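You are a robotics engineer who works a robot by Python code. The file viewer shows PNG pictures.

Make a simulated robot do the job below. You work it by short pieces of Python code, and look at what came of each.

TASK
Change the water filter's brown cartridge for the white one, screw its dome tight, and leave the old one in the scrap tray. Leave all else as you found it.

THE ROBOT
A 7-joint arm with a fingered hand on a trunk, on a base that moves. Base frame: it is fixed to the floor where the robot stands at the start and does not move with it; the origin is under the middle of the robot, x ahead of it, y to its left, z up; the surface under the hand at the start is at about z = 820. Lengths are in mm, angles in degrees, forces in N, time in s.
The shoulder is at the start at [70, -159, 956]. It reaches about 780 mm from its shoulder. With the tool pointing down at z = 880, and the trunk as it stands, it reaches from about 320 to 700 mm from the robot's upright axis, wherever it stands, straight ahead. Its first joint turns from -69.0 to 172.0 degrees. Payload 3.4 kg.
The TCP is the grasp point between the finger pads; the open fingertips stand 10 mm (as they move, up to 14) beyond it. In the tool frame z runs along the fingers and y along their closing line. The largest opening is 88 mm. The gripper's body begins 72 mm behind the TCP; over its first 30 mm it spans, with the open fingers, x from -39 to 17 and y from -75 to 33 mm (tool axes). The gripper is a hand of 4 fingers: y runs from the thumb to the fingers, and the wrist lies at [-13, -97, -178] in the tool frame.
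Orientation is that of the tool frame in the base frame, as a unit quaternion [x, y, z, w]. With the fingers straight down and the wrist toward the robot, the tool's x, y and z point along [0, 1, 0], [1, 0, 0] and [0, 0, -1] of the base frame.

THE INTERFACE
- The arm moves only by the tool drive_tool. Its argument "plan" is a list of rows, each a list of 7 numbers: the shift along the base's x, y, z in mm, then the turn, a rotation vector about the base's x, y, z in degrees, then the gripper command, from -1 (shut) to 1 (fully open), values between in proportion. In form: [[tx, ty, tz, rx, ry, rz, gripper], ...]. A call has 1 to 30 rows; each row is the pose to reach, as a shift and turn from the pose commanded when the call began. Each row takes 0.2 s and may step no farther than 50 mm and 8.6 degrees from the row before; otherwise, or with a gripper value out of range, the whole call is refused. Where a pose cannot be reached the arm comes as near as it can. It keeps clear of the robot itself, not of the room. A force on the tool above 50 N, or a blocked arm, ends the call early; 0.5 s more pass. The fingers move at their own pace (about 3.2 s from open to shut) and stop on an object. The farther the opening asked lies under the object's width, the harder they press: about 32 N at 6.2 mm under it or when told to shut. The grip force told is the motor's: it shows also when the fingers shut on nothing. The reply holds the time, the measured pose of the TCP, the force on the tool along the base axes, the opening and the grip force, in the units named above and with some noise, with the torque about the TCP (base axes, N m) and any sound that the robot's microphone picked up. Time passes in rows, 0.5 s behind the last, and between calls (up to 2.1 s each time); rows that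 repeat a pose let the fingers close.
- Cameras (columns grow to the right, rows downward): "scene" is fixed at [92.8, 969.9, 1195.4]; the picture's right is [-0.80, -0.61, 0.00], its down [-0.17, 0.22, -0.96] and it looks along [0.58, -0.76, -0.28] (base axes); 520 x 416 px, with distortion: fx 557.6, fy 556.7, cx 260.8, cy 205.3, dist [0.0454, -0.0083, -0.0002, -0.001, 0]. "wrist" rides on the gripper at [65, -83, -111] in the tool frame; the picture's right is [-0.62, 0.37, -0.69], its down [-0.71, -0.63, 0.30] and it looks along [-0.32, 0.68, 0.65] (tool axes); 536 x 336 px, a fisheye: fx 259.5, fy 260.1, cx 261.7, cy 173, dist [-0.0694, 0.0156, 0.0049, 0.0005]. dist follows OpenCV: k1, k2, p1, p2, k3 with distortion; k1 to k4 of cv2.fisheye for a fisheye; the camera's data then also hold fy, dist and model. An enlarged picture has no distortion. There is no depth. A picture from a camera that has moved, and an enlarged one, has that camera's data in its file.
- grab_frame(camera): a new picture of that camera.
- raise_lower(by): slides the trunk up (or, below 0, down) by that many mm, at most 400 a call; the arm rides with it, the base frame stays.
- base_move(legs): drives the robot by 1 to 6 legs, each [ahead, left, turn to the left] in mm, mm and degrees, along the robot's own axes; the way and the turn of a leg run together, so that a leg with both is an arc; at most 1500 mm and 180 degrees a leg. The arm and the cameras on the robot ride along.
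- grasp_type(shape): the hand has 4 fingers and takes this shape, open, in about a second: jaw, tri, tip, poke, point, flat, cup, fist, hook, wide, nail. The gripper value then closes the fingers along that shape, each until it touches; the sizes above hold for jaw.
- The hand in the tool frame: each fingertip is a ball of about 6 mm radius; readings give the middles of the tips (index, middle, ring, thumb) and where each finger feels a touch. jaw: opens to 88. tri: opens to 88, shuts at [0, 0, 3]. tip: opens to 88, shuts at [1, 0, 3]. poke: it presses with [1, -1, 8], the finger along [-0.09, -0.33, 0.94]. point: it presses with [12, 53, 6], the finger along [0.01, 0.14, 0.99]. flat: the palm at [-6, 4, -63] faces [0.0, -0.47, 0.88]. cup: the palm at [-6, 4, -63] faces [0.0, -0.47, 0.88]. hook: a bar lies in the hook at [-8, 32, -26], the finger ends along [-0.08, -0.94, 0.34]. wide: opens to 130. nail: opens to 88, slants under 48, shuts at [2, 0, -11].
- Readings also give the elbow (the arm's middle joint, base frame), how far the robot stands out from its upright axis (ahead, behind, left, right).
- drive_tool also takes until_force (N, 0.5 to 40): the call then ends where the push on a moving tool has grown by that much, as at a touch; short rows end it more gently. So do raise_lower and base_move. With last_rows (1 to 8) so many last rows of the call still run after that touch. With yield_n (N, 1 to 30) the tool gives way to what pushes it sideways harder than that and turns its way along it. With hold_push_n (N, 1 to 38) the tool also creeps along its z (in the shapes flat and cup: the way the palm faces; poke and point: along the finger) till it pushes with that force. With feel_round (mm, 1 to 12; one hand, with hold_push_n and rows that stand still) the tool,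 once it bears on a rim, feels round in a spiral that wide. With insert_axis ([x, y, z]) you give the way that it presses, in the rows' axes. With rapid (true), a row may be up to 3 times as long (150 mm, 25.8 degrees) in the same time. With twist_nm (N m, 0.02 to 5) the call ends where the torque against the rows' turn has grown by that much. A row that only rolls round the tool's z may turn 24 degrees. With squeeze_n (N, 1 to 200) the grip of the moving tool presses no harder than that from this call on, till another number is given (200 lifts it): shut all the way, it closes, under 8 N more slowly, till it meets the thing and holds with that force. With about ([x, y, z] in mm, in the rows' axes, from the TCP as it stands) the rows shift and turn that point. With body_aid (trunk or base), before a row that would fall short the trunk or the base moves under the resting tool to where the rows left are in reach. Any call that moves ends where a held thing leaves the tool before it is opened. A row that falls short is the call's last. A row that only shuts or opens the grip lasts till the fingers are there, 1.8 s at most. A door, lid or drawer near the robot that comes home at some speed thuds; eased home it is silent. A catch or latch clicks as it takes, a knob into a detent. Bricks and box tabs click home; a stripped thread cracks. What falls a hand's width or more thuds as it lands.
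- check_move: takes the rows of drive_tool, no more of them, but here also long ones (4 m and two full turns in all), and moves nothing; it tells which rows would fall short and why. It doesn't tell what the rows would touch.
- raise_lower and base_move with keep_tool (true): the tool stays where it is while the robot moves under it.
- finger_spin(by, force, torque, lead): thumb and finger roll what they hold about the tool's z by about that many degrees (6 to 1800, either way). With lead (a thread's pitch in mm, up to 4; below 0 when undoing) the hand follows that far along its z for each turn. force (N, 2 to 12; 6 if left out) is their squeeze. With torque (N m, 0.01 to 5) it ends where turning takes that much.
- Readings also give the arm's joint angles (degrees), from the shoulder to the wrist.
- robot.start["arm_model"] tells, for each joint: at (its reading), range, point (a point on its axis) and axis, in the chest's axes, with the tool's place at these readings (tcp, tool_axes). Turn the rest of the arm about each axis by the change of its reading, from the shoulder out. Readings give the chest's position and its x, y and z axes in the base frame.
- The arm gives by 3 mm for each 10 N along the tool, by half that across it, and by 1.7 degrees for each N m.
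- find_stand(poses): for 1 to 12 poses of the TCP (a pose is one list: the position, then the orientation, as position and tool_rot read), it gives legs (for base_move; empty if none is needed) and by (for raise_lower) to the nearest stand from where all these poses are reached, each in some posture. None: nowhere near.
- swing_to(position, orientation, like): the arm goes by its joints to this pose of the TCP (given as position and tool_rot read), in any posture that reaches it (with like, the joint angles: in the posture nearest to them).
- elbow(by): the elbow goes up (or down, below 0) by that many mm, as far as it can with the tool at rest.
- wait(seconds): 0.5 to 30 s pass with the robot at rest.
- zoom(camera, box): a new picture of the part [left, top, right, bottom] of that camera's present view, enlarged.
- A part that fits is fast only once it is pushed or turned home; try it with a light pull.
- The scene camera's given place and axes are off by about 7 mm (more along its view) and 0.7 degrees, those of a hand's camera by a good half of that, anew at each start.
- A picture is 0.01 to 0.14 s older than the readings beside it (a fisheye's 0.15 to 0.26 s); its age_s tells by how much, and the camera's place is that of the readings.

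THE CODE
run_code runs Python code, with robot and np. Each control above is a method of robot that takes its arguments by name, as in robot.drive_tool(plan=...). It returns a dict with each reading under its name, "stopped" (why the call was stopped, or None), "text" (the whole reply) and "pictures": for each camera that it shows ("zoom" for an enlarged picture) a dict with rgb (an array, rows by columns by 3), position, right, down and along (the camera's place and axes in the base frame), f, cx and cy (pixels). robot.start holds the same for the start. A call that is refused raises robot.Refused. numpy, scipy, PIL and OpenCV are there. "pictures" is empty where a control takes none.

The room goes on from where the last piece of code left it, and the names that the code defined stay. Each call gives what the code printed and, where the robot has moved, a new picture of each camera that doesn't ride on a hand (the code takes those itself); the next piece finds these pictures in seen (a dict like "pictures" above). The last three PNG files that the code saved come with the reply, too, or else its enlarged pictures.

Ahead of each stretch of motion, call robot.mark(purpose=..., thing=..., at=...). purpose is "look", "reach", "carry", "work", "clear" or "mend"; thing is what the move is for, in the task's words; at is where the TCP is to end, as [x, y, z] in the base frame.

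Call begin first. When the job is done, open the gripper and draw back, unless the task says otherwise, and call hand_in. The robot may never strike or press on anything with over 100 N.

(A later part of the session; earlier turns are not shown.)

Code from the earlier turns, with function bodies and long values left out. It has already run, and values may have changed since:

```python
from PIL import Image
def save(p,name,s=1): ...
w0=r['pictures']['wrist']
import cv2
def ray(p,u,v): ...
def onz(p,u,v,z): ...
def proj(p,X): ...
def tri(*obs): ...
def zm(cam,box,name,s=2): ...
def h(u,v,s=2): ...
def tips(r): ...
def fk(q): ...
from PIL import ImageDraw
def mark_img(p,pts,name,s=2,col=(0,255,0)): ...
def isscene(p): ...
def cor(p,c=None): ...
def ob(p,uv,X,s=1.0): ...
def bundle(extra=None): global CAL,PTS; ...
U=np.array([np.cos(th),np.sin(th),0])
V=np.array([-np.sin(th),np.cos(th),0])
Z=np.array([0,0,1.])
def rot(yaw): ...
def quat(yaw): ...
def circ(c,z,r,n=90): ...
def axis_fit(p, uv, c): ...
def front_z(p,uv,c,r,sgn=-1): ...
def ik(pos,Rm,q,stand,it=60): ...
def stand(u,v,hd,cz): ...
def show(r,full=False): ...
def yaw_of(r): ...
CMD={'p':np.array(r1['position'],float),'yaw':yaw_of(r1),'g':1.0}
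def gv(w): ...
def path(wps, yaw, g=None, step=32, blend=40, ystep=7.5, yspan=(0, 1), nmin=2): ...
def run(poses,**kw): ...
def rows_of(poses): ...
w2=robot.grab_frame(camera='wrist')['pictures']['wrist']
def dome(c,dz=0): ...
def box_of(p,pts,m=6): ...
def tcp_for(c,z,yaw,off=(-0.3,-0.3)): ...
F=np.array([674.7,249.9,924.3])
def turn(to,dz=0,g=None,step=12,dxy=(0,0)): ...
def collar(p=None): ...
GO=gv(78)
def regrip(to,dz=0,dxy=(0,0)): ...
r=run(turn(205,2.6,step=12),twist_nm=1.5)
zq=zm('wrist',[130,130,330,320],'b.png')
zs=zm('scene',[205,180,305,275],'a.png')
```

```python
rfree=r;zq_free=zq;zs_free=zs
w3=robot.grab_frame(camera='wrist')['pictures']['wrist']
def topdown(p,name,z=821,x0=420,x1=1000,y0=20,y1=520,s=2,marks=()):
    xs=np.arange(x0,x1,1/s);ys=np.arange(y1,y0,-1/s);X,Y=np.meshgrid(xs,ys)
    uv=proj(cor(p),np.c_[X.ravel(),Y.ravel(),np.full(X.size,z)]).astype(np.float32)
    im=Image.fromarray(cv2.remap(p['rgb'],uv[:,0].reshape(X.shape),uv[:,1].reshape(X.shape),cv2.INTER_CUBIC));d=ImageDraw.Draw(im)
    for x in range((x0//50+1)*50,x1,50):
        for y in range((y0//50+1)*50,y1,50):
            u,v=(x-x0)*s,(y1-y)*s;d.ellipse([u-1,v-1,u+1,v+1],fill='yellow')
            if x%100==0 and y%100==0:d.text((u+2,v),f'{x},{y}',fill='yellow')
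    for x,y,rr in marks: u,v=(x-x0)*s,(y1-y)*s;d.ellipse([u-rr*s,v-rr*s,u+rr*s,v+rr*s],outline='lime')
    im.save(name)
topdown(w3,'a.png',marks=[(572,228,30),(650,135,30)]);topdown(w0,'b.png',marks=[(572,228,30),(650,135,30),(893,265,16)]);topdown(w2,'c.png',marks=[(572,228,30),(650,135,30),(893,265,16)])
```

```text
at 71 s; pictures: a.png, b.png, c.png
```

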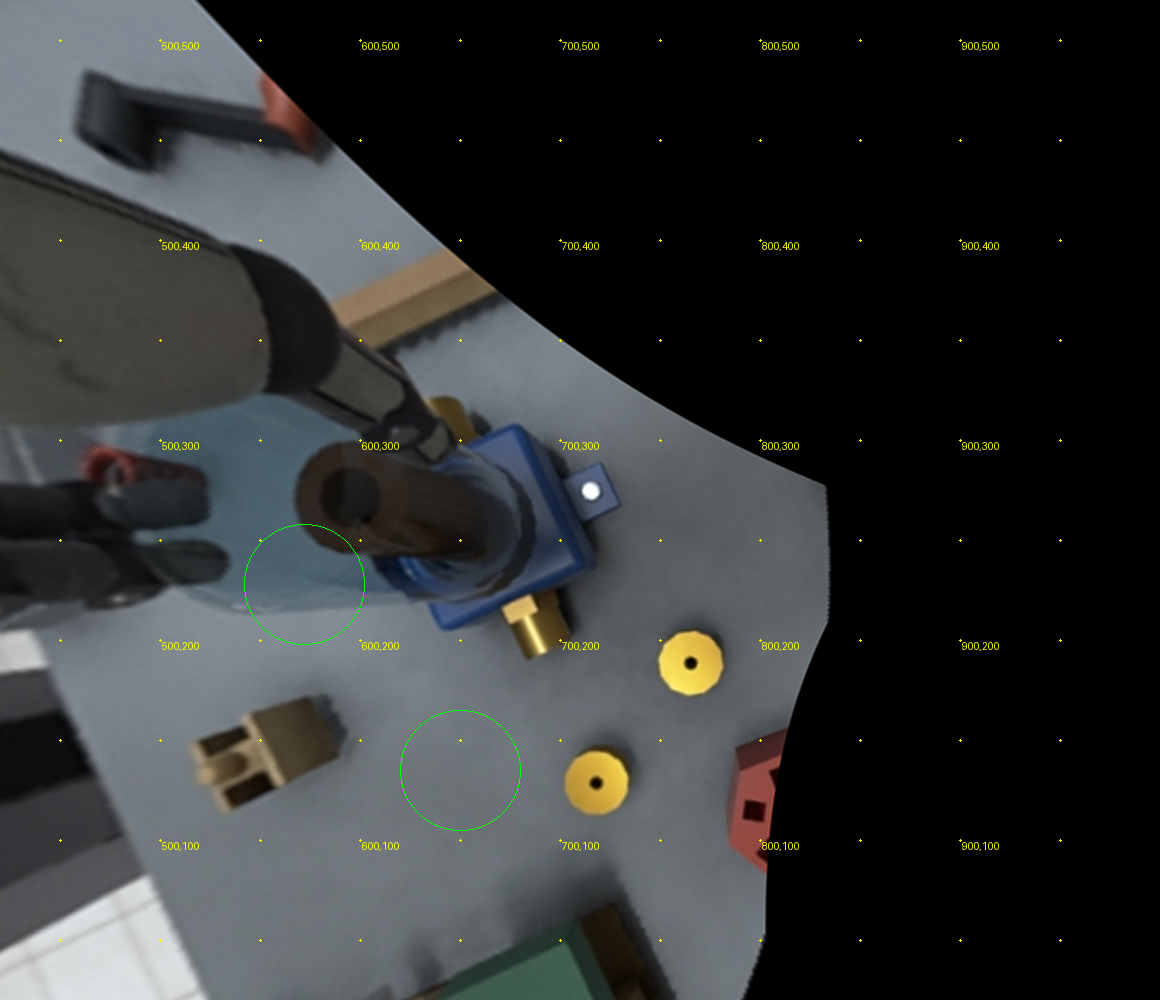

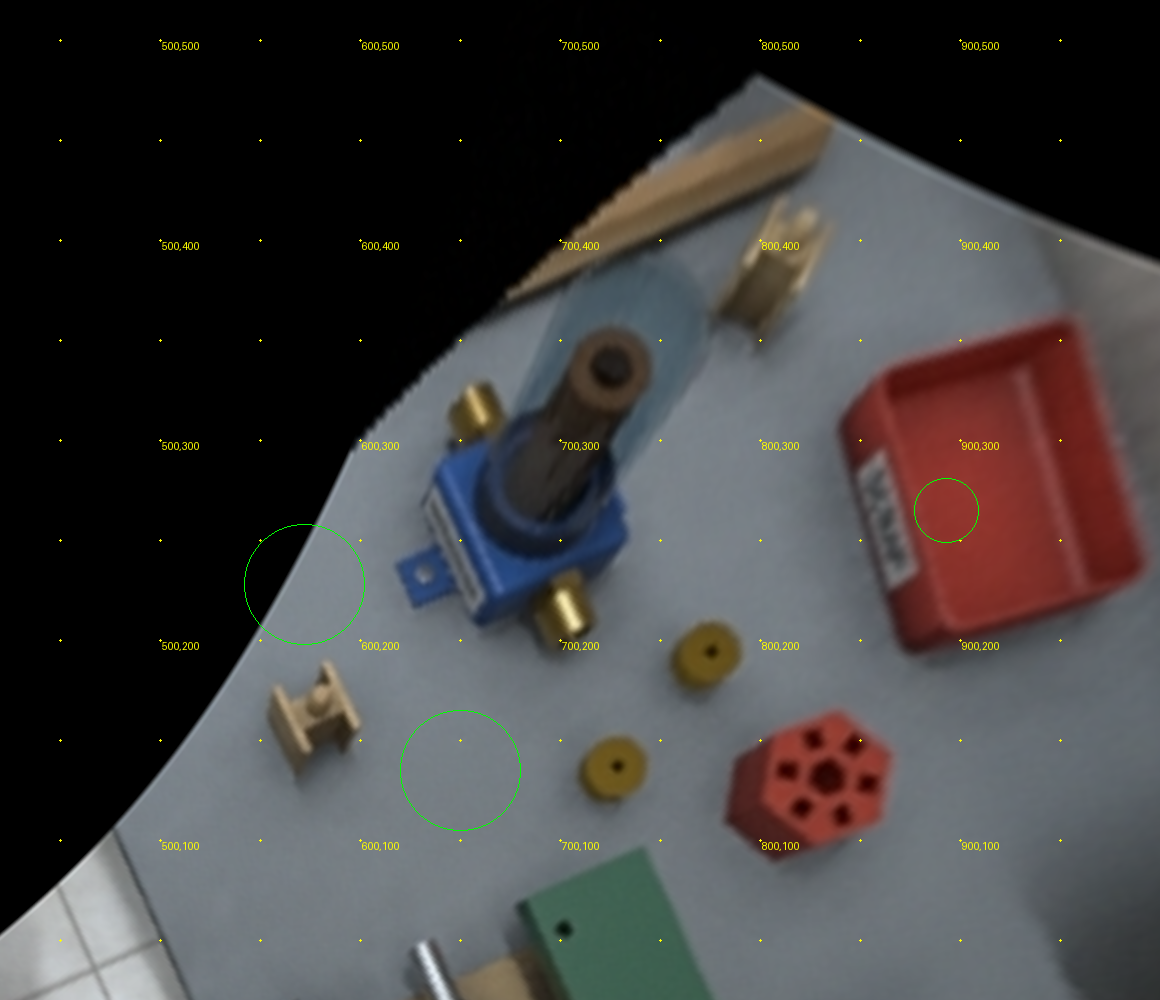

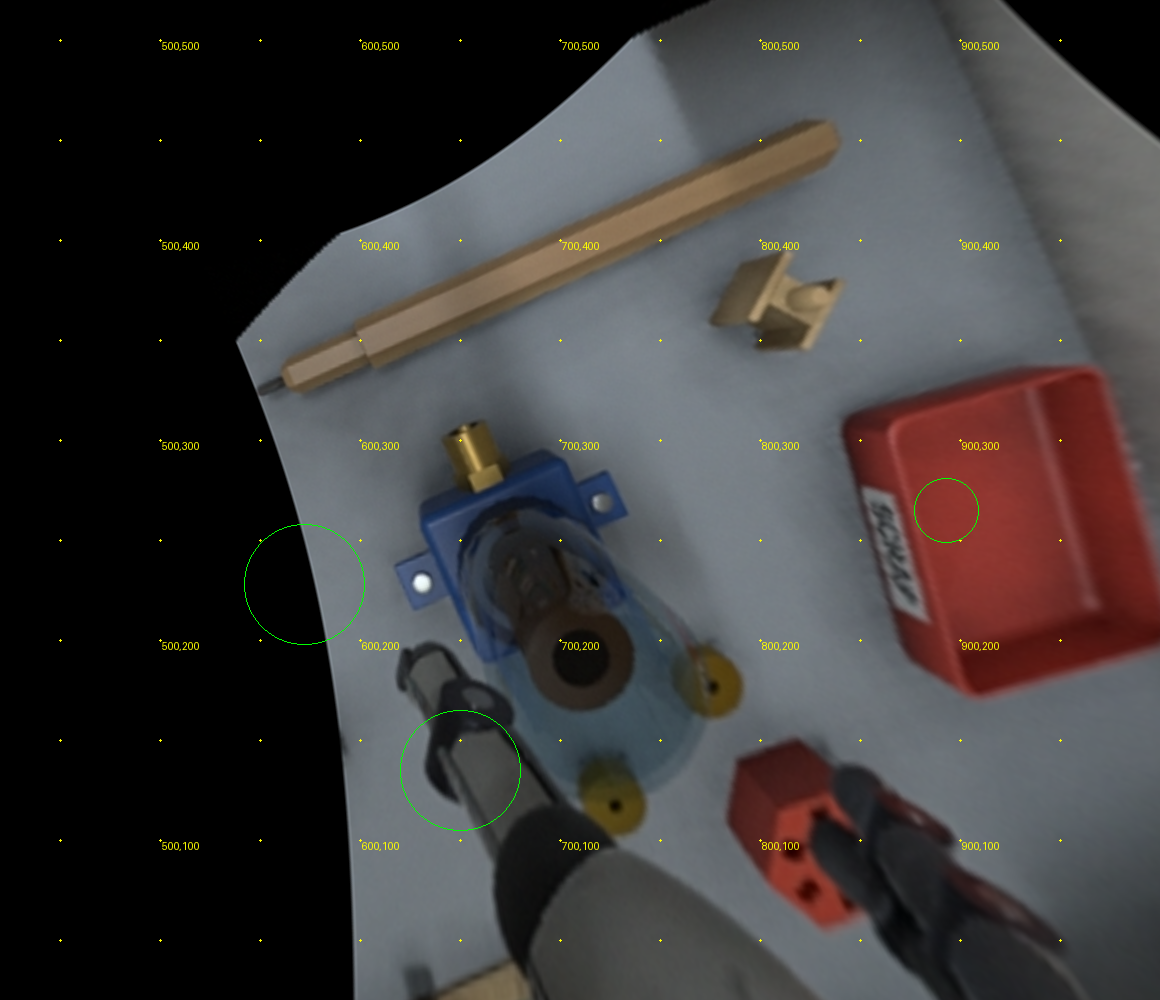

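```python
DP=np.array([645.,138.]);FC=CMD['p'][:2].copy()
robot.mark(purpose='carry',thing="water filter's dome",at=[645,138,899])
ps=path([[*FC,1040],[*DP,1040],[*DP,908]],190,step=26,blend=[28,55],yspan=(0.3,0.8))
c=robot.check_move(plan=rows_of(ps))['text'];print(len(ps),c)
if c.startswith('every'):
    r=run(ps)
    if not r['stopped']:
        r=run([(np.array([*DP,z]),190,-1) for z in np.arange(906,893,-2.)],until_force=3)
    zq=zm('wrist',[130,130,330,320],'b.png');zs=zm('scene',[215,160,355,275],'a.png')
```

```text
14 every row is in reach
fingertips at the last pose, as now bent (base frame): [[614.0, 127.0, 904.0], [613.0, 142.0, 904.0], [643.0, 160.0, 963.0], [675.0, 142.0, 904.0]]
time_s: 74.9
position: [645.3, 139.2, 906.3]
tool_rot: [0.766, -0.643, 0.001, 0.0]
ft_force: [0.1, -0.2, -0.2]
ft_torque: [-0.03, 0.01, -0.02]
width: 39.7
gripper_force: 31.9
shape: tri
fingertips: [[8.1, 30.3, 3.3], [-7.0, 29.3, 4.4], [-20.4, -2.8, -55.6], [0.4, -30.5, 2.9]]
touch: [[8.0, 28.6, 3.5], [-6.2, 27.4, 4.5], -, [-0.2, -27.6, 2.1]]
joint angles: [137.8, 73.8, 9.1, 86.7, -49.2, -86.3, -144.2]
joints allow a turn about the tool's z of: [120.0, -50.0]
robot x, y, heading: [128.5, 112.1, 54.5]
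CMD {'p': array([645., 138., 908.]), 'yaw': np.float64(190.0), 'g': -1} yaw -170.0
time_s: 76.8
position: [643.5, 140.2, 899.6]
tool_rot: [0.766, -0.643, 0.001, 0.0]
ft_force: [-0.6, -1.1, -1.2]
ft_torque: [0.02, 0.03, 0.01]
width: 39.4
gripper_force: 32.2
shape: tri
fingertips: [[6.8, 31.0, 3.1], [-8.0, 30.1, 4.3], [-20.4, -2.8, -55.6], [1.5, -30.4, 3.5]]
touch: [[7.3, 27.8, 2.5], [-7.2, 27.1, 4.4], -, [2.1, -28.4, 2.9]]
joint angles: [135.2, 73.0, 9.8, 86.4, -48.4, -84.8, -144.9]
joints allow a turn about the tool's z of: [120.0, -50.0]
robot x, y, heading: [128.5, 112.1, 54.5]
stopped in row 7: the force on the tool changed by as much as was asked; the commanded pose now lies on the row's line, as far along as the tool got
CMD {'p': array([643.5, 140.2, 899.6]), 'yaw': np.float64(189.97814097614202), 'g': -1} yaw -170.0
at 77 s; pictures: scene, b.png, a.png
```

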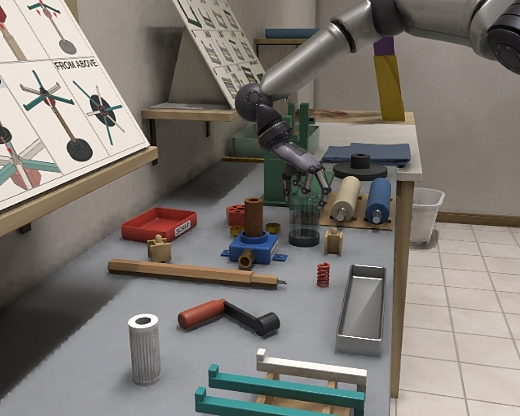

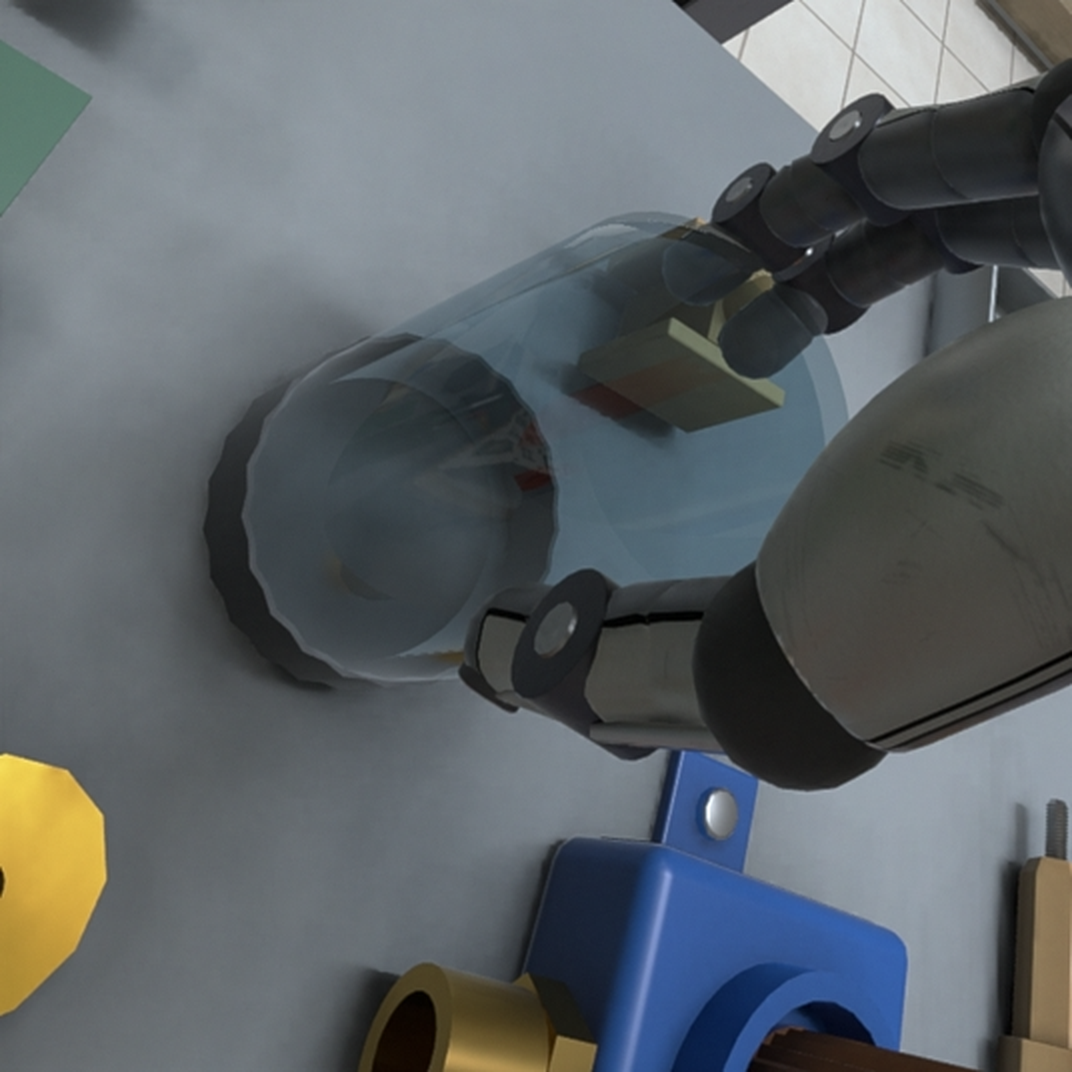

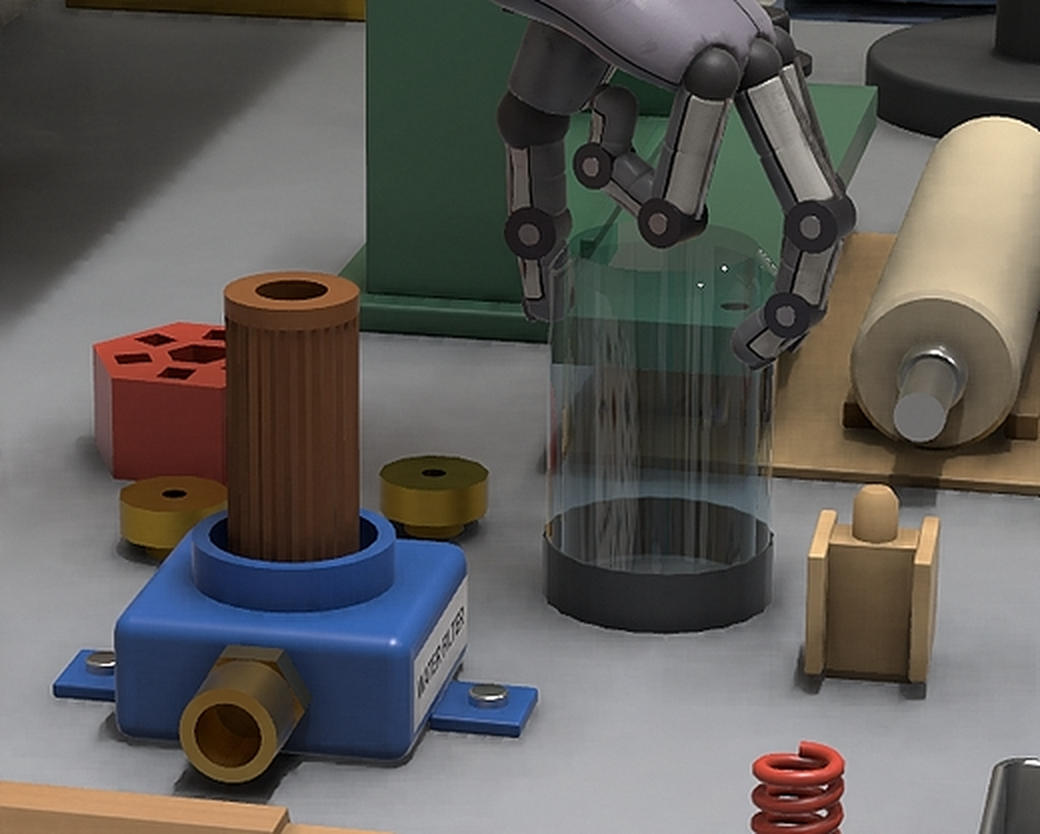

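```python
rdome=r;zq_dome=zq
CMD.update(p=np.array([645,138,900.5]),yaw=190)
robot.mark(purpose='clear',thing="water filter's dome",at=[645,138,950])
YB=100
ps0=[(CMD['p'].copy(),190,GO)]
ps=path([[*DP,962],[*FC,962],[*FC,911]],YB,g=GO,step=24,blend=[26,20],yspan=(0.12,0.85),ystep=8.3)
ps=[(p,y,GO if np.linalg.norm(p[:2]-DP)<15 else gv(56)) for p,y,g in ps]
ps+=[(ps[-1][0],YB,-1)]
c=robot.check_move(plan=rows_of(ps))['text'];print(len(ps),c)
if c.startswith('every'):
    r=run(ps0)
    robot.mark(purpose='reach',thing="brown cartridge",at=[*FC,911])
    r=run(ps);rbrown=r
    zq=zm('wrist',[130,130,330,320],'b.png');zs=zm('scene',[215,160,355,275],'a.png');zq_brown=zq
```

```text
18 every row is in reach
fingertips at the last pose, as now bent (base frame): [[661.0, 281.0, 906.0], [676.0, 283.0, 905.0], [694.0, 253.0, 965.0], [677.0, 221.0, 906.0]]
time_s: 78.2
position: [643.4, 140.2, 899.7]
tool_rot: [0.766, -0.643, 0.002, 0.001]
ft_force: [-0.7, -0.3, -0.4]
mean force: [0.1, -0.29, -0.14]
ft_torque: [0.04, 0.0, -0.01]
width: 76.9
gripper_force: 0.0
shape: tri
fingertips: [[7.7, 44.8, 3.9], [-7.8, 45.7, 2.5], [-20.6, -6.0, -46.6], [-0.4, -46.3, 2.0]]
joint angles: [135.3, 73.0, 9.8, 86.4, -48.5, -84.8, -144.9]
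joints allow a turn about the tool's z of: [120.0, -50.0]
robot x, y, heading: [128.5, 112.1, 54.5]
CMD {'p': array([645. , 138. , 900.5]), 'yaw': 190, 'g': 0.7727272727272727} yaw -170.0
time_s: 84.2
position: [673.2, 251.7, 910.1]
tool_rot: [-0.088, 0.996, -0.001, -0.001]
ft_force: [0.0, 0.2, -0.1]
ft_torque: [0.03, -0.02, 0.01]
width: 21.3
gripper_force: 22.2
shape: tri
fingertips: [[8.6, 15.7, 3.4], [-9.4, 16.6, 3.0], [-21.2, -6.4, -51.5], [0.7, -17.5, 2.5]]
touch: [[6.9, 14.5, 3.0], [-6.6, 14.9, 3.7], -, [-0.4, -14.6, 1.4]]
joint angles: [151.6, 63.9, -13.6, 97.7, -9.3, -30.1, -90.3]
joints allow a turn about the tool's z of: [360.0, -130.0]
robot x, y, heading: [128.5, 112.1, 54.5]
CMD {'p': array([674.4, 251.3, 911. ]), 'yaw': 100, 'g': -1} yaw 100.1
at 84 s; pictures: scene, b.png, a.png
```

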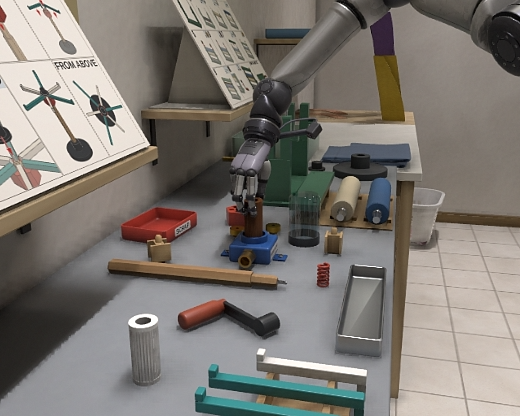

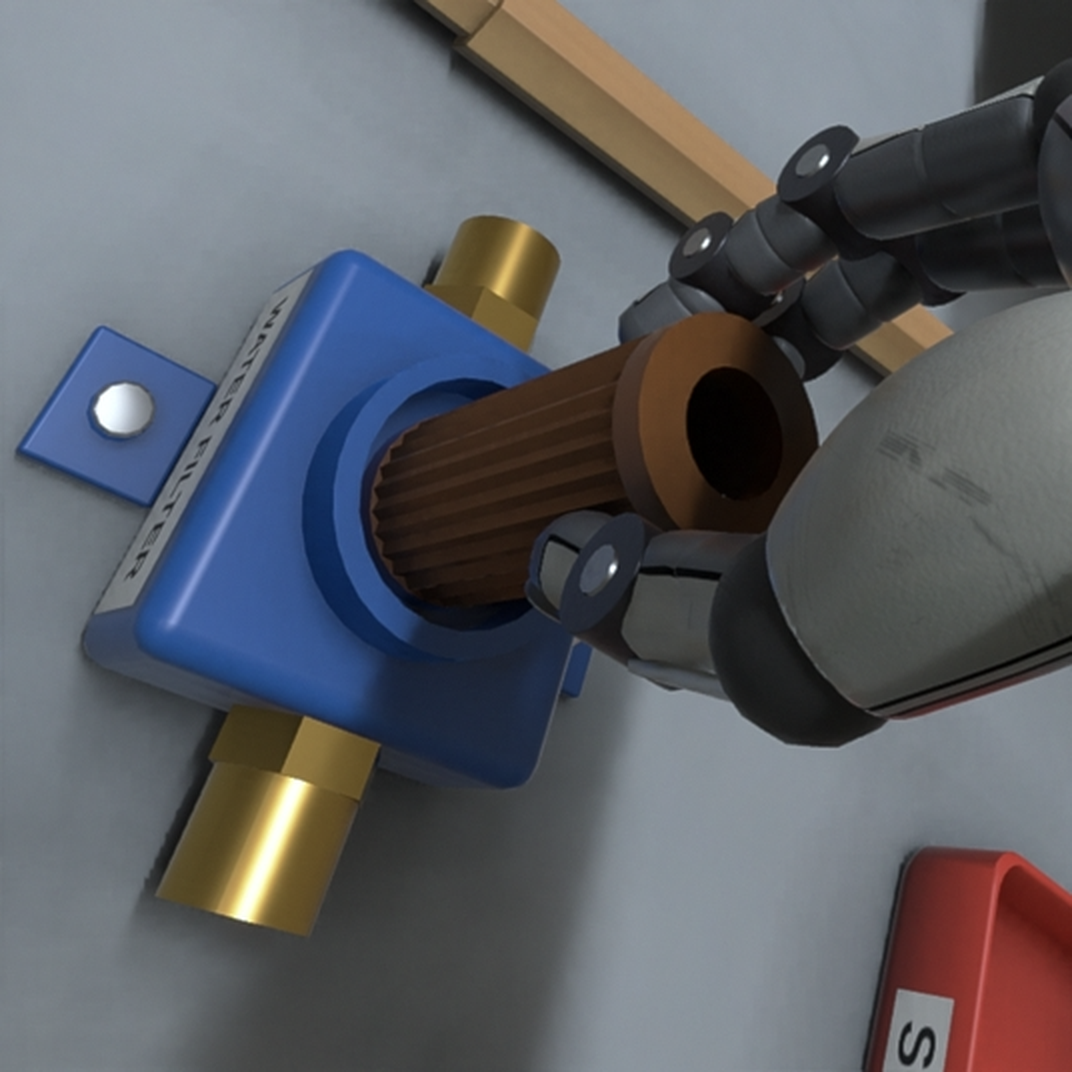

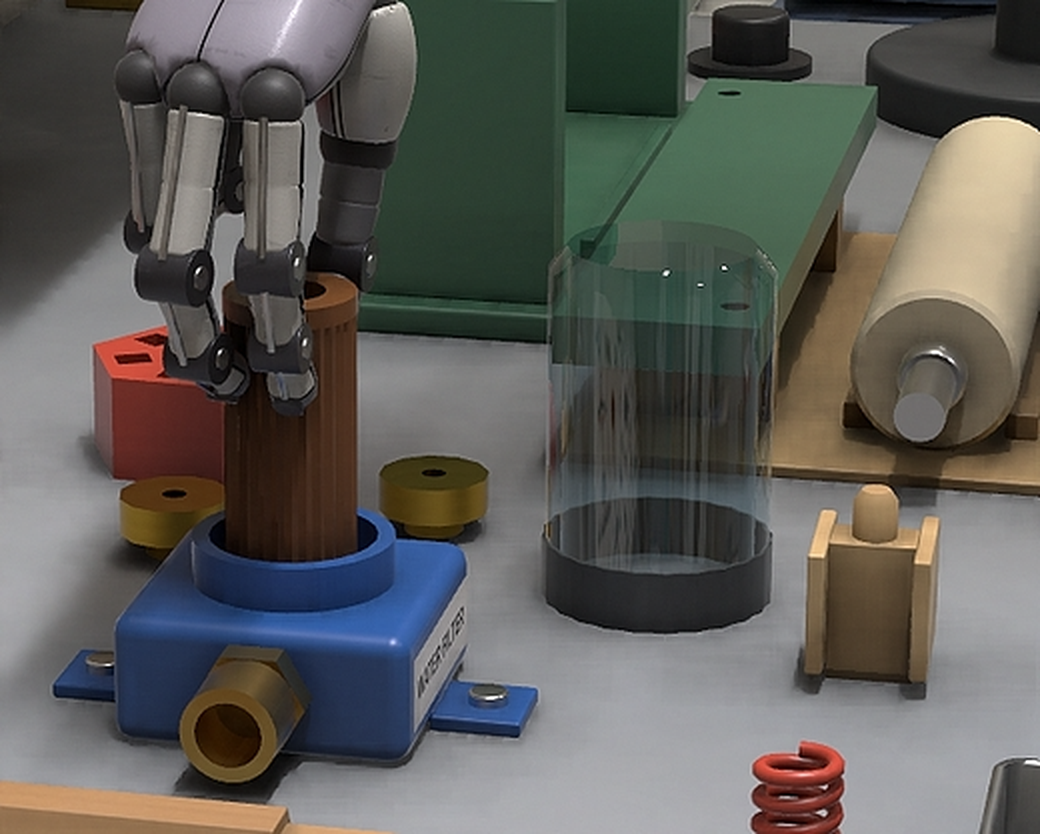

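```python
TP=np.array([895.,262.])
robot.mark(purpose='carry',thing="brown cartridge",at=[*TP,882])
r=run([(np.array([*FC,911.+d]),YB,-1) for d in (2,6,12,20,30,41,50,55)])
zq=zm('wrist',[130,130,330,320],'b.png');zs=zm('scene',[205,170,305,265],'a.png')
```

```text
time_s: 86.4
position: [672.6, 251.2, 963.1]
tool_rot: [-0.088, 0.996, -0.001, -0.002]
ft_force: [-0.3, 0.1, -0.8]
ft_torque: [0.0, 0.0, 0.0]
width: 20.6
gripper_force: 22.3
shape: tri
fingertips: [[8.6, 15.7, 3.4], [-6.8, 16.7, 3.1], [-20.9, -3.6, -55.0], [-0.4, -18.4, 2.1]]
touch: [[7.1, 13.4, 3.0], [-4.9, 15.2, 2.3], -, [-0.5, -15.2, 1.9]]
joint angles: [163.1, 57.9, -20.7, 100.6, -7.4, -34.7, -87.3]
joints allow a turn about the tool's z of: [360.0, -140.0]
robot x, y, heading: [128.5, 112.1, 54.5]
CMD {'p': array([674.4, 251.3, 966. ]), 'yaw': 100, 'g': -1} yaw 100.1
at 86 s; pictures: scene, b.png, a.png
```

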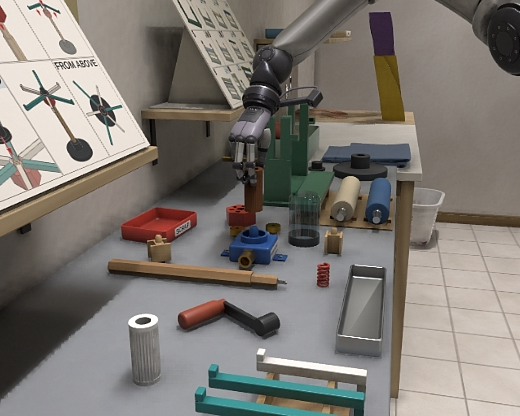

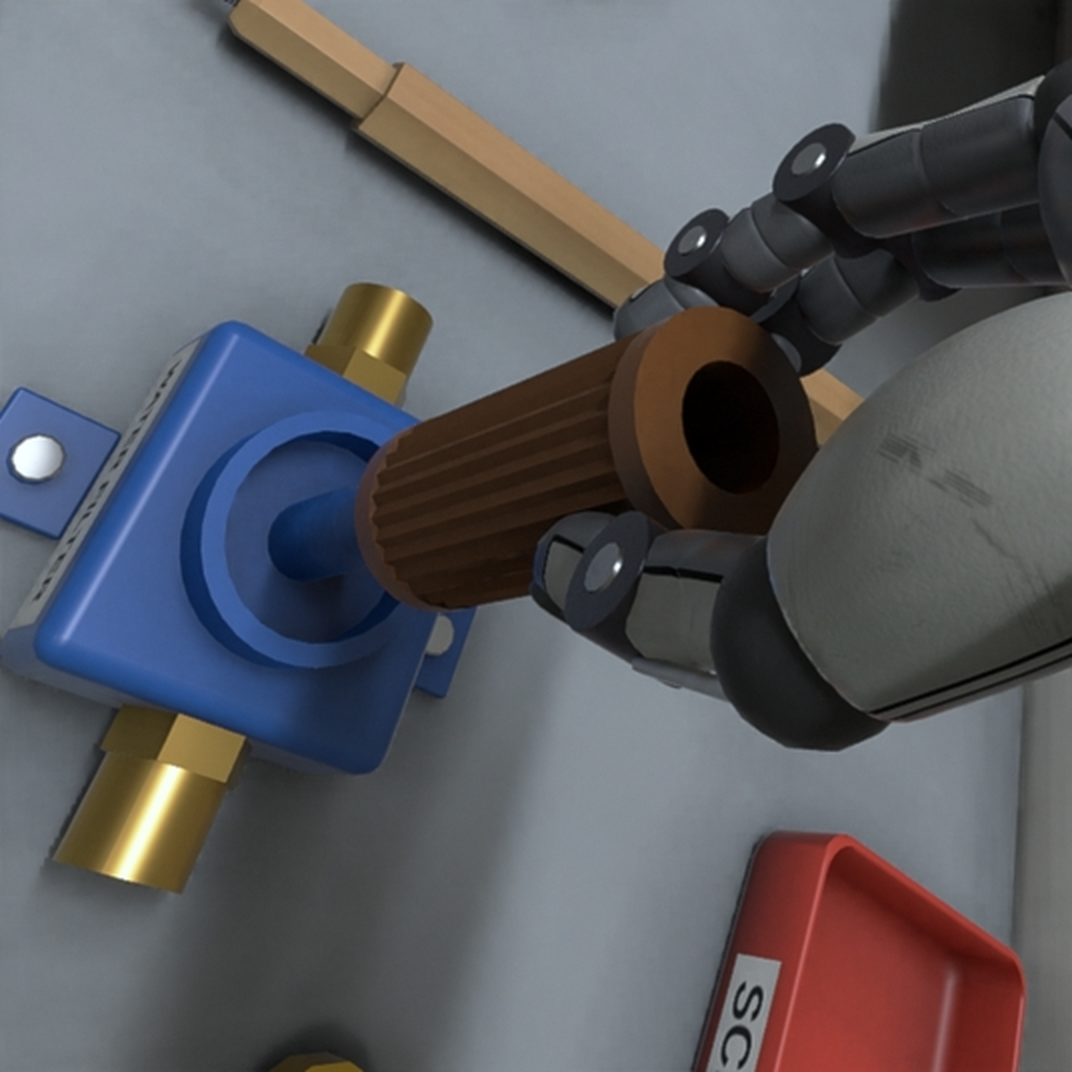

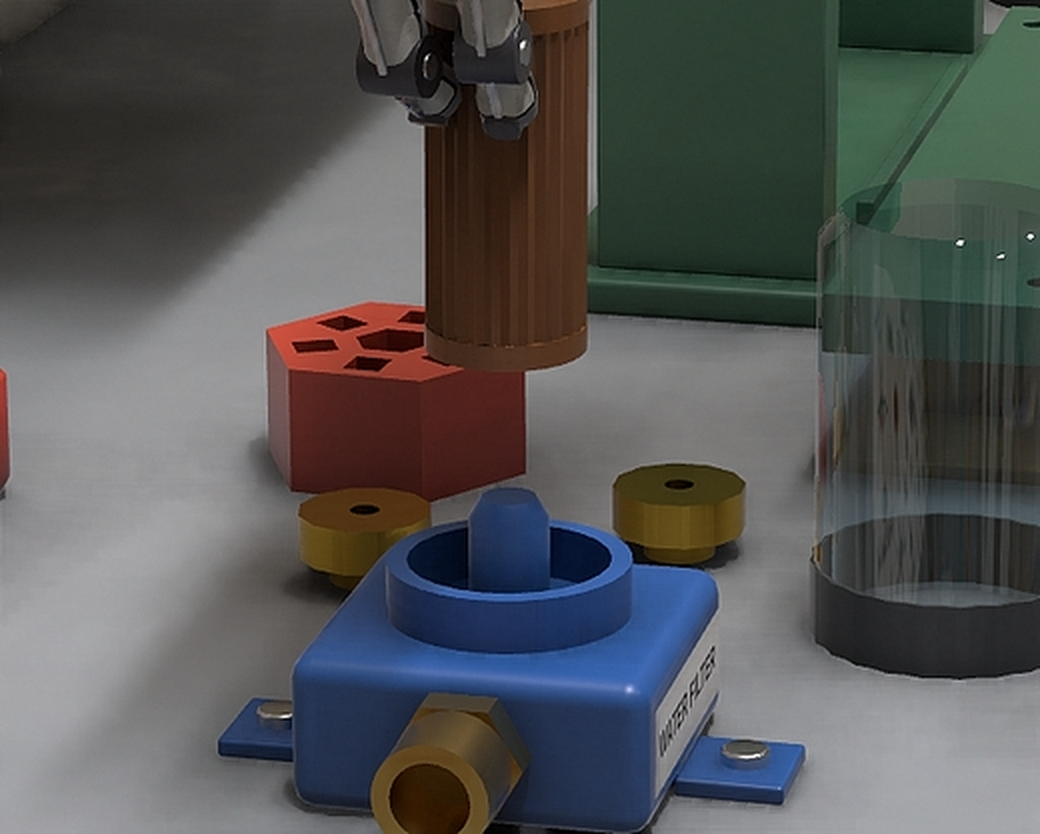

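```python
zq_lift=zq;zs_lift=zs;rlift=r
print('spigot',axis_fit(zs,(510,496),F),axis_fit(zs,(469,560),F),axis_fit(zs,(551,560),F),'cart bottom',axis_fit(zs,(426,349),F),axis_fit(zs,(588,347),F))
YT=30
ps=path([[*TP,966],[*TP,892]],YT,step=32,blend=55,yspan=(0,0.72),ystep=8.3)
c=robot.check_move(plan=rows_of(ps+[(np.array([*TP,876]),YT,-1)]))['text'];print(len(ps),c)
if c.startswith('every'):
    r=run(ps)
    if not r['stopped']:
        r=run([(np.array([*TP,z]),YT,-1) for z in np.arange(890,875,-2.)],until_force=2.5)
    zq=zm('wrist',[130,130,330,320],'b.png');zs=zm('scene',[110,165,220,255],'a.png')
```

```text
spigot (0.5, 876.2) (-7.7, 862.8) (8.6, 862.7) cart bottom (-15.8, 906.9) (16.0, 907.1)
14 every row is in reach
fingertips at the last pose, as now bent (base frame): [[903.0, 279.0, 871.0], [912.0, 265.0, 871.0], [901.0, 243.0, 929.0], [877.0, 253.0, 872.0]]
time_s: 89.7
position: [894.9, 263.4, 891.0]
tool_rot: [0.5, 0.866, 0.001, -0.001]
ft_force: [0.4, 0.6, -0.5]
ft_torque: [-0.01, -0.01, -0.03]
width: 19.9
gripper_force: 25.4
shape: tri
fingertips: [[7.1, 16.1, 3.4], [-6.8, 16.3, 1.7], [-21.4, -3.4, -55.6], [2.5, -19.4, 2.5]]
touch: [[5.6, 13.7, 2.7], [-5.8, 13.7, 2.0], -, [2.4, -16.3, 2.4]]
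joint angles: [107.0, 41.6, -6.0, 50.9, 21.1, -17.5, -37.3]
joints allow a turn about the tool's z of: [70.0, -30.0]
robot x, y, heading: [128.5, 112.1, 54.5]
CMD {'p': array([895., 262., 892.]), 'yaw': np.float64(30.0), 'g': -1} yaw 30.0
time_s: 91.6
position: [895.4, 264.2, 881.7]
tool_rot: [0.5, 0.866, 0.001, -0.001]
ft_force: [0.8, -0.3, 1.0]
ft_torque: [0.02, 0.01, 0.01]
width: 18.4
gripper_force: 32.2
shape: tri
fingertips: [[6.9, 12.6, 3.5], [-4.6, 17.6, 3.0], [-21.4, -3.4, -55.6], [-1.0, -19.0, 2.5]]
touch: [[5.6, 10.9, 3.6], [-5.5, 14.6, 3.3], -, [-1.6, -15.6, 2.5]]
joint angles: [104.6, 41.9, -4.5, 49.1, 21.4, -17.6, -37.6]
joints allow a turn about the tool's z of: [60.0, -20.0]
robot x, y, heading: [128.5, 112.1, 54.5]
stopped in row 7: the force on the tool changed by as much as was asked; the commanded pose now lies on the row's line, as far along as the tool got
CMD {'p': array([895.4, 264.2, 881.7]), 'yaw': np.float64(29.998487142665105), 'g': -1} yaw 30.0
at 92 s; pictures: scene, b.png, a.png
```

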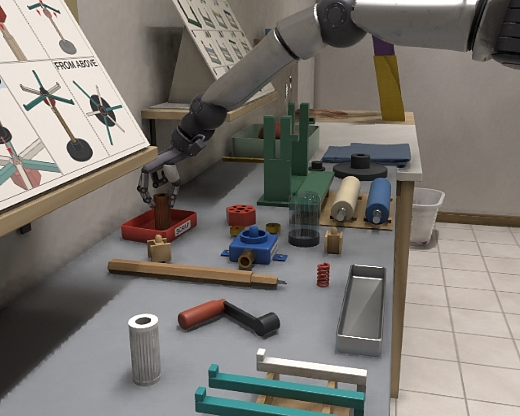

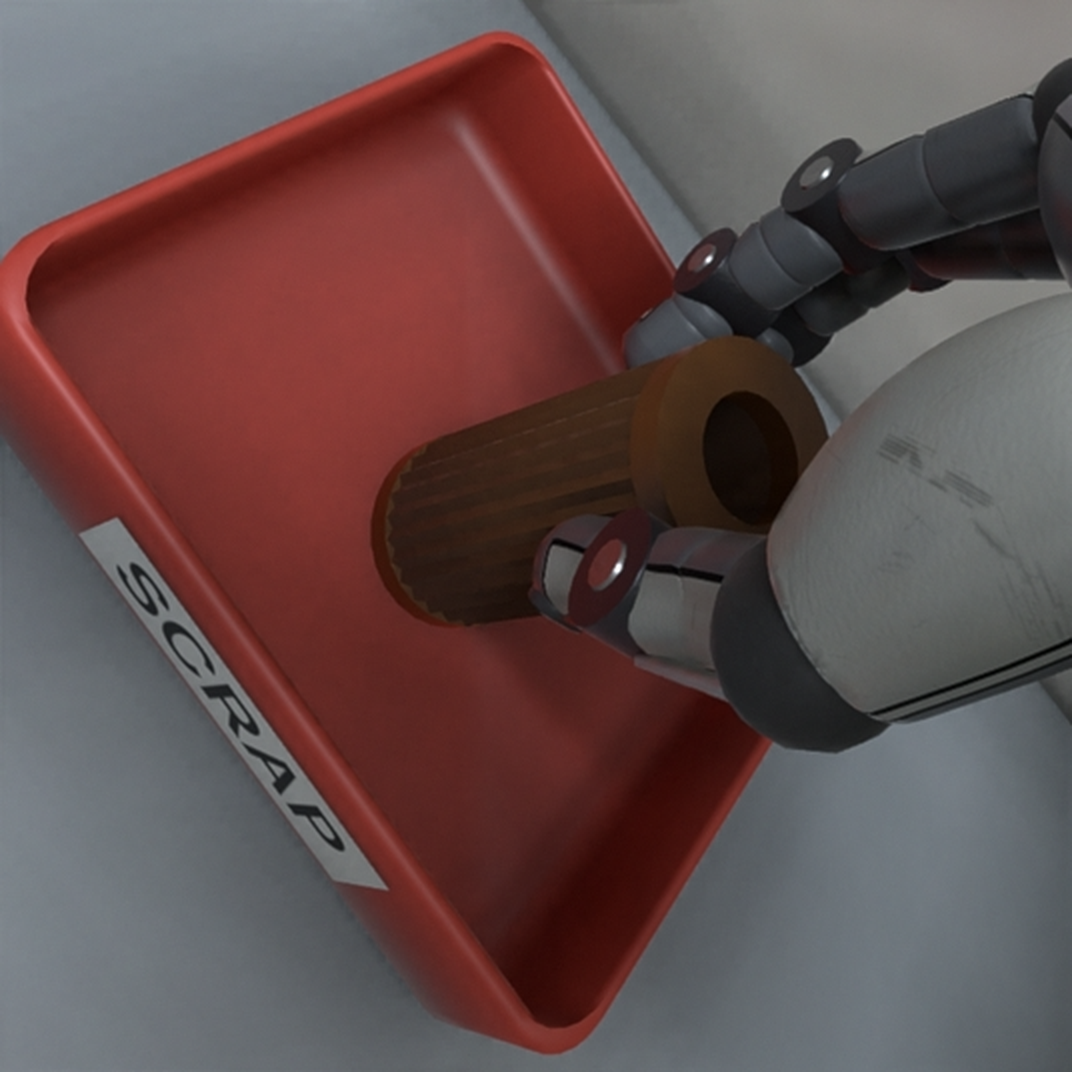

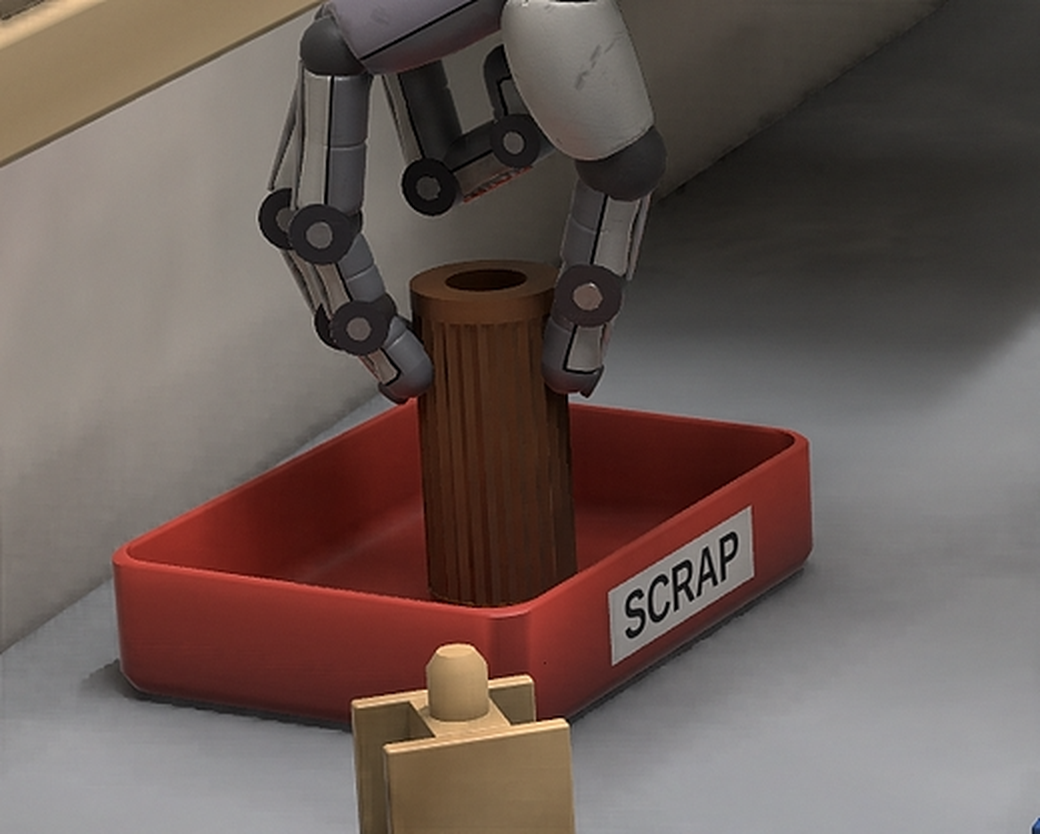

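```python
CMD.update(p=np.array([*TP,882.7]),yaw=YT)
WP=np.array([546.4,609.3]);YW=80;GC=gv(56)
def uv(u,v,z): return u*U+v*V+z*Z
ps=path([[*TP,945],uv(705,-30,945),uv(715,270,935),[*WP,930],[*WP,908]],YW,g=GC,step=44,blend=[28,110,40,12],yspan=(0.1,0.8))
c=robot.check_move(plan=rows_of(ps+[(np.array([*WP,876]),YW,GC)]))['text'];print(len(ps),c)
print(np.array([[p@U,p@V,p[2],y] for p,y,g in ps]))
if c.startswith('every'):
    robot.mark(purpose='clear',thing="brown cartridge",at=[*TP,930])
    r=run([(CMD['p'].copy(),YT,GC)])
    robot.mark(purpose='reach',thing="white cartridge",at=[*WP,879])
    r=run(ps)
    zq=zm('wrist',[130,130,330,320],'b.png');zs=zm('scene',[80,250,220,395],'a.png')
    mark_img(cor(zq),np.r_[circ(WP,892,16),circ(WP,821,16)],'b.png');mark_img(cor(zs),tips(r),'a.png')
```

```text
17 every row is in reach
fingertips at the last pose, as now bent (base frame): [[541.0, 624.0, 872.0], [553.0, 626.0, 872.0], [566.0, 603.0, 931.0], [543.0, 591.0, 873.0]]
[[ 923.3 -131.1  899.7   30. ]
 [ 920.2 -129.7  933.1   30. ]
 [ 885.5 -113.6  945.    33.1]
 [ 847.   -95.8  945.    37.7]
 [ 808.5  -77.9  945.    42.3]
 [ 771.6  -56.9  944.9   47. ]
 [ 740.8  -28.   944.4   51.6]
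 [ 719.6    8.6  943.5   56.3]
 [ 709.7   49.7  942.3   60.9]
 [ 709.1   92.1  940.9   65.5]
 [ 710.5  134.5  939.5   70.2]
 [ 711.9  176.9  938.1   74.8]
 [ 713.3  219.3  936.7   79.4]
 [ 717.5  261.4  935.    80. ]
 [ 732.8  300.8  932.4   80. ]
 [ 748.7  328.2  924.8   80. ]
 [ 749.3  329.2  908.    80. ]]
time_s: 92.9
position: [894.5, 262.8, 881.1]
tool_rot: [0.5, 0.866, 0.001, -0.001]
ft_force: [-0.3, 0.3, -0.2]
mean force: [0.08, 0.0, 0.54]
ft_torque: [0.01, 0.03, 0.01]
width: 54.8
gripper_force: 0.1
shape: tri
fingertips: [[8.4, 34.2, 2.5], [-6.7, 34.5, 2.9], [-21.0, -6.1, -49.1], [-0.8, -35.2, 2.1]]
joint angles: [104.9, 42.1, -4.4, 49.5, 21.3, -17.3, -37.9]
joints allow a turn about the tool's z of: [60.0, -20.0]
robot x, y, heading: [128.5, 112.1, 54.5]
CMD {'p': array([895. , 262. , 882.7]), 'yaw': 30, 'g': 0.2727272727272727} yaw 30.0
time_s: 97.5
position: [544.7, 611.1, 909.3]
tool_rot: [0.091, 0.996, 0.0, -0.001]
ft_force: [0.5, 0.3, 0.8]
ft_torque: [-0.02, 0.0, 0.01]
width: 55.0
gripper_force: 0.0
shape: tri
fingertips: [[8.4, 34.2, 2.5], [-6.7, 34.5, 2.9], [-21.2, -5.5, -47.3], [0.4, -35.2, 3.3]]
joint angles: [111.9, 0.4, 13.1, 68.3, 13.5, -10.0, -37.1]
joints allow a turn about the tool's z of: [20.0, -50.0]
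robot x, y, heading: [128.5, 112.1, 54.5]
CMD {'p': array([546.4, 609.3, 908. ]), 'yaw': np.float64(80.0), 'g': 0.2727272727272727} yaw 79.6
at 98 s; pictures: scene, b.png, a.png
```

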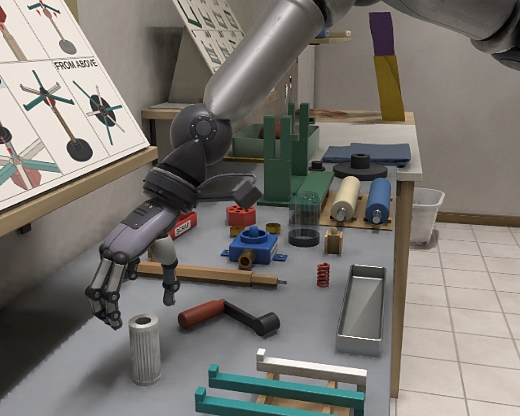

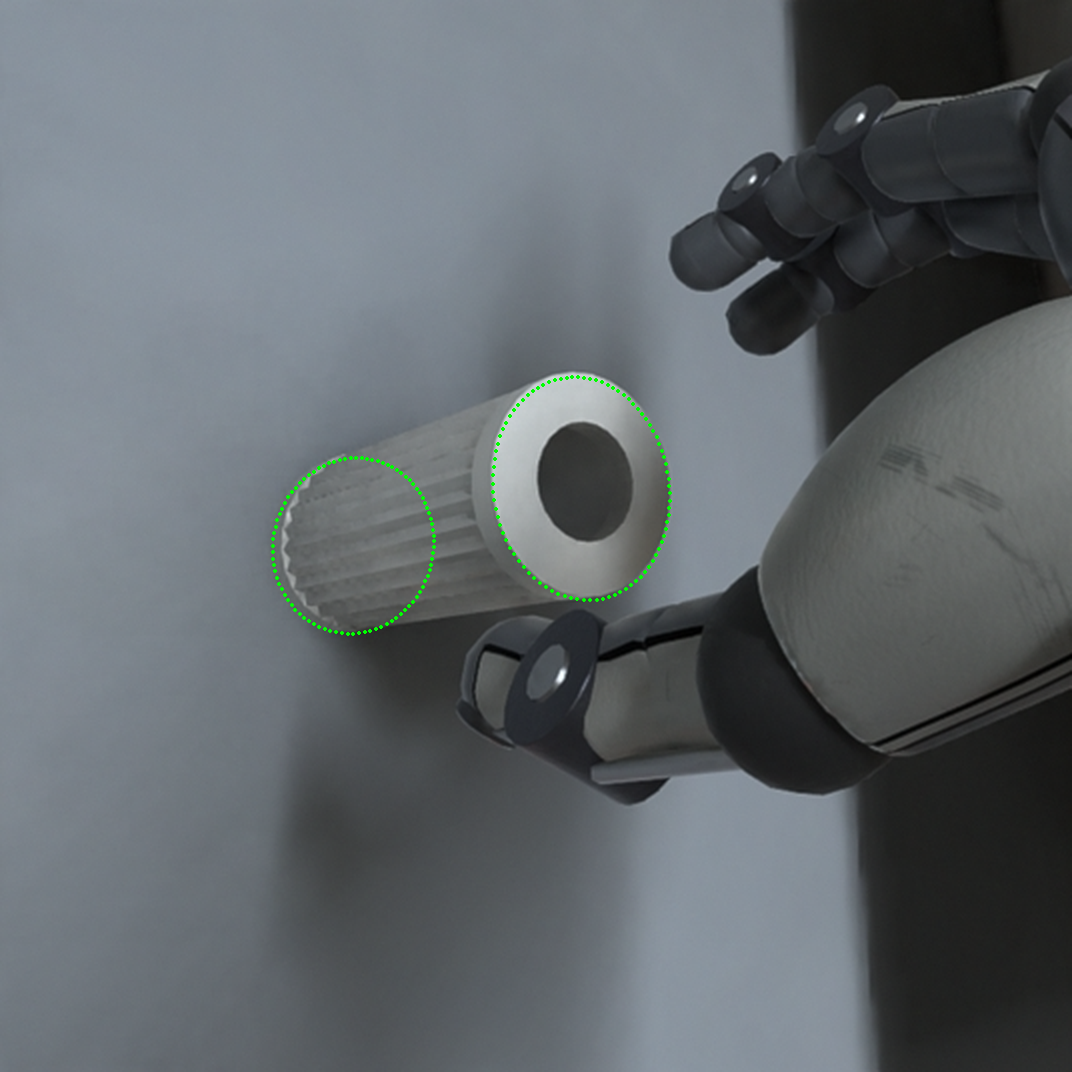

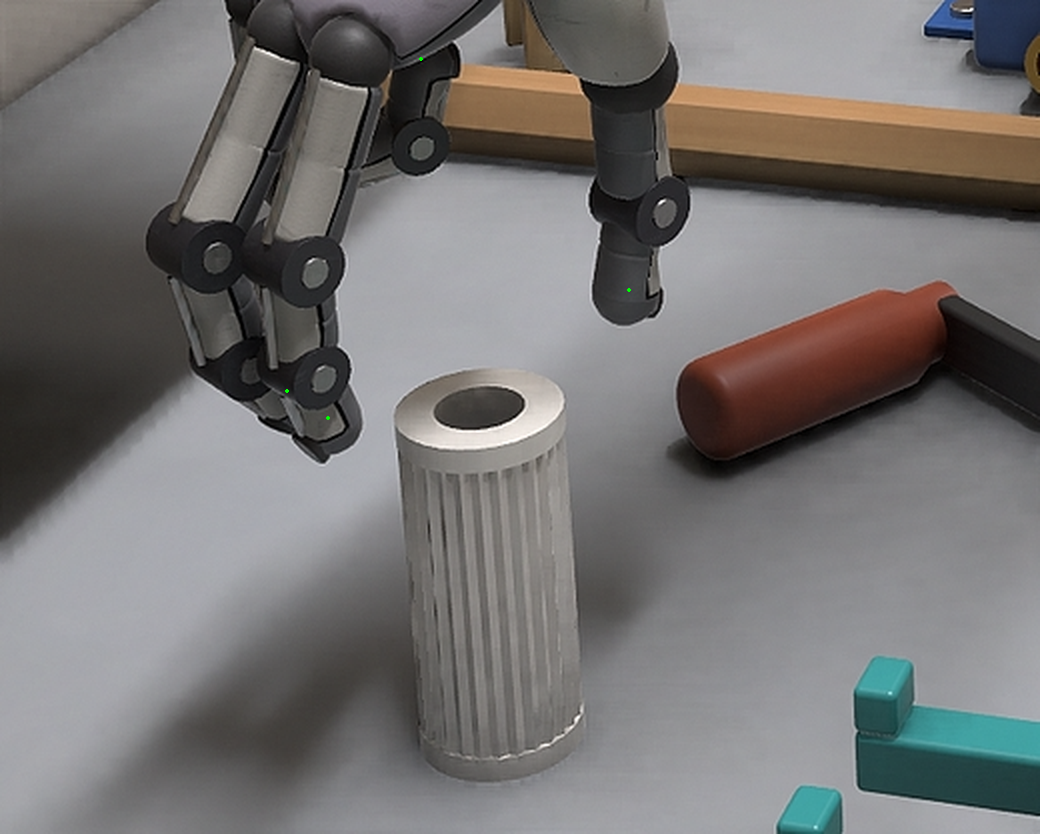

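```python
WG=np.array([547.9,608.4,879.]);CMD['yaw']=79.8
ps=path([WG],YW,step=12);ps+=[(WG,YW,-1)]
r=run(ps,squeeze_n=15);rwhite=r
zq=zm('wrist',[130,130,330,320],'b.png');zs=zm('scene',[80,250,220,395],'a.png')
```

```text
time_s: 100.9
position: [546.7, 609.2, 877.7]
tool_rot: [0.086, 0.996, 0.002, -0.002]
ft_force: [0.5, -0.8, 0.4]
ft_torque: [-0.01, -0.03, 0.0]
width: 23.4
gripper_force: 10.6
shape: tri
fingertips: [[8.6, 17.4, 3.1], [-7.7, 16.6, 2.8], [-21.2, -6.3, -52.5], [-0.9, -20.5, 3.1]]
touch: [[5.9, 13.5, 3.1], [-5.9, 12.5, 3.6], -, [-1.2, -16.7, 1.9]]
joint angles: [106.7, 1.6, 14.6, 65.2, 12.3, -8.6, -39.0]
joints allow a turn about the tool's z of: [20.0, -40.0]
robot x, y, heading: [128.5, 112.1, 54.5]
CMD {'p': array([547.9, 608.4, 879. ]), 'yaw': 80, 'g': -1} yaw 80.1
at 101 s; pictures: scene, b.png, a.png
```

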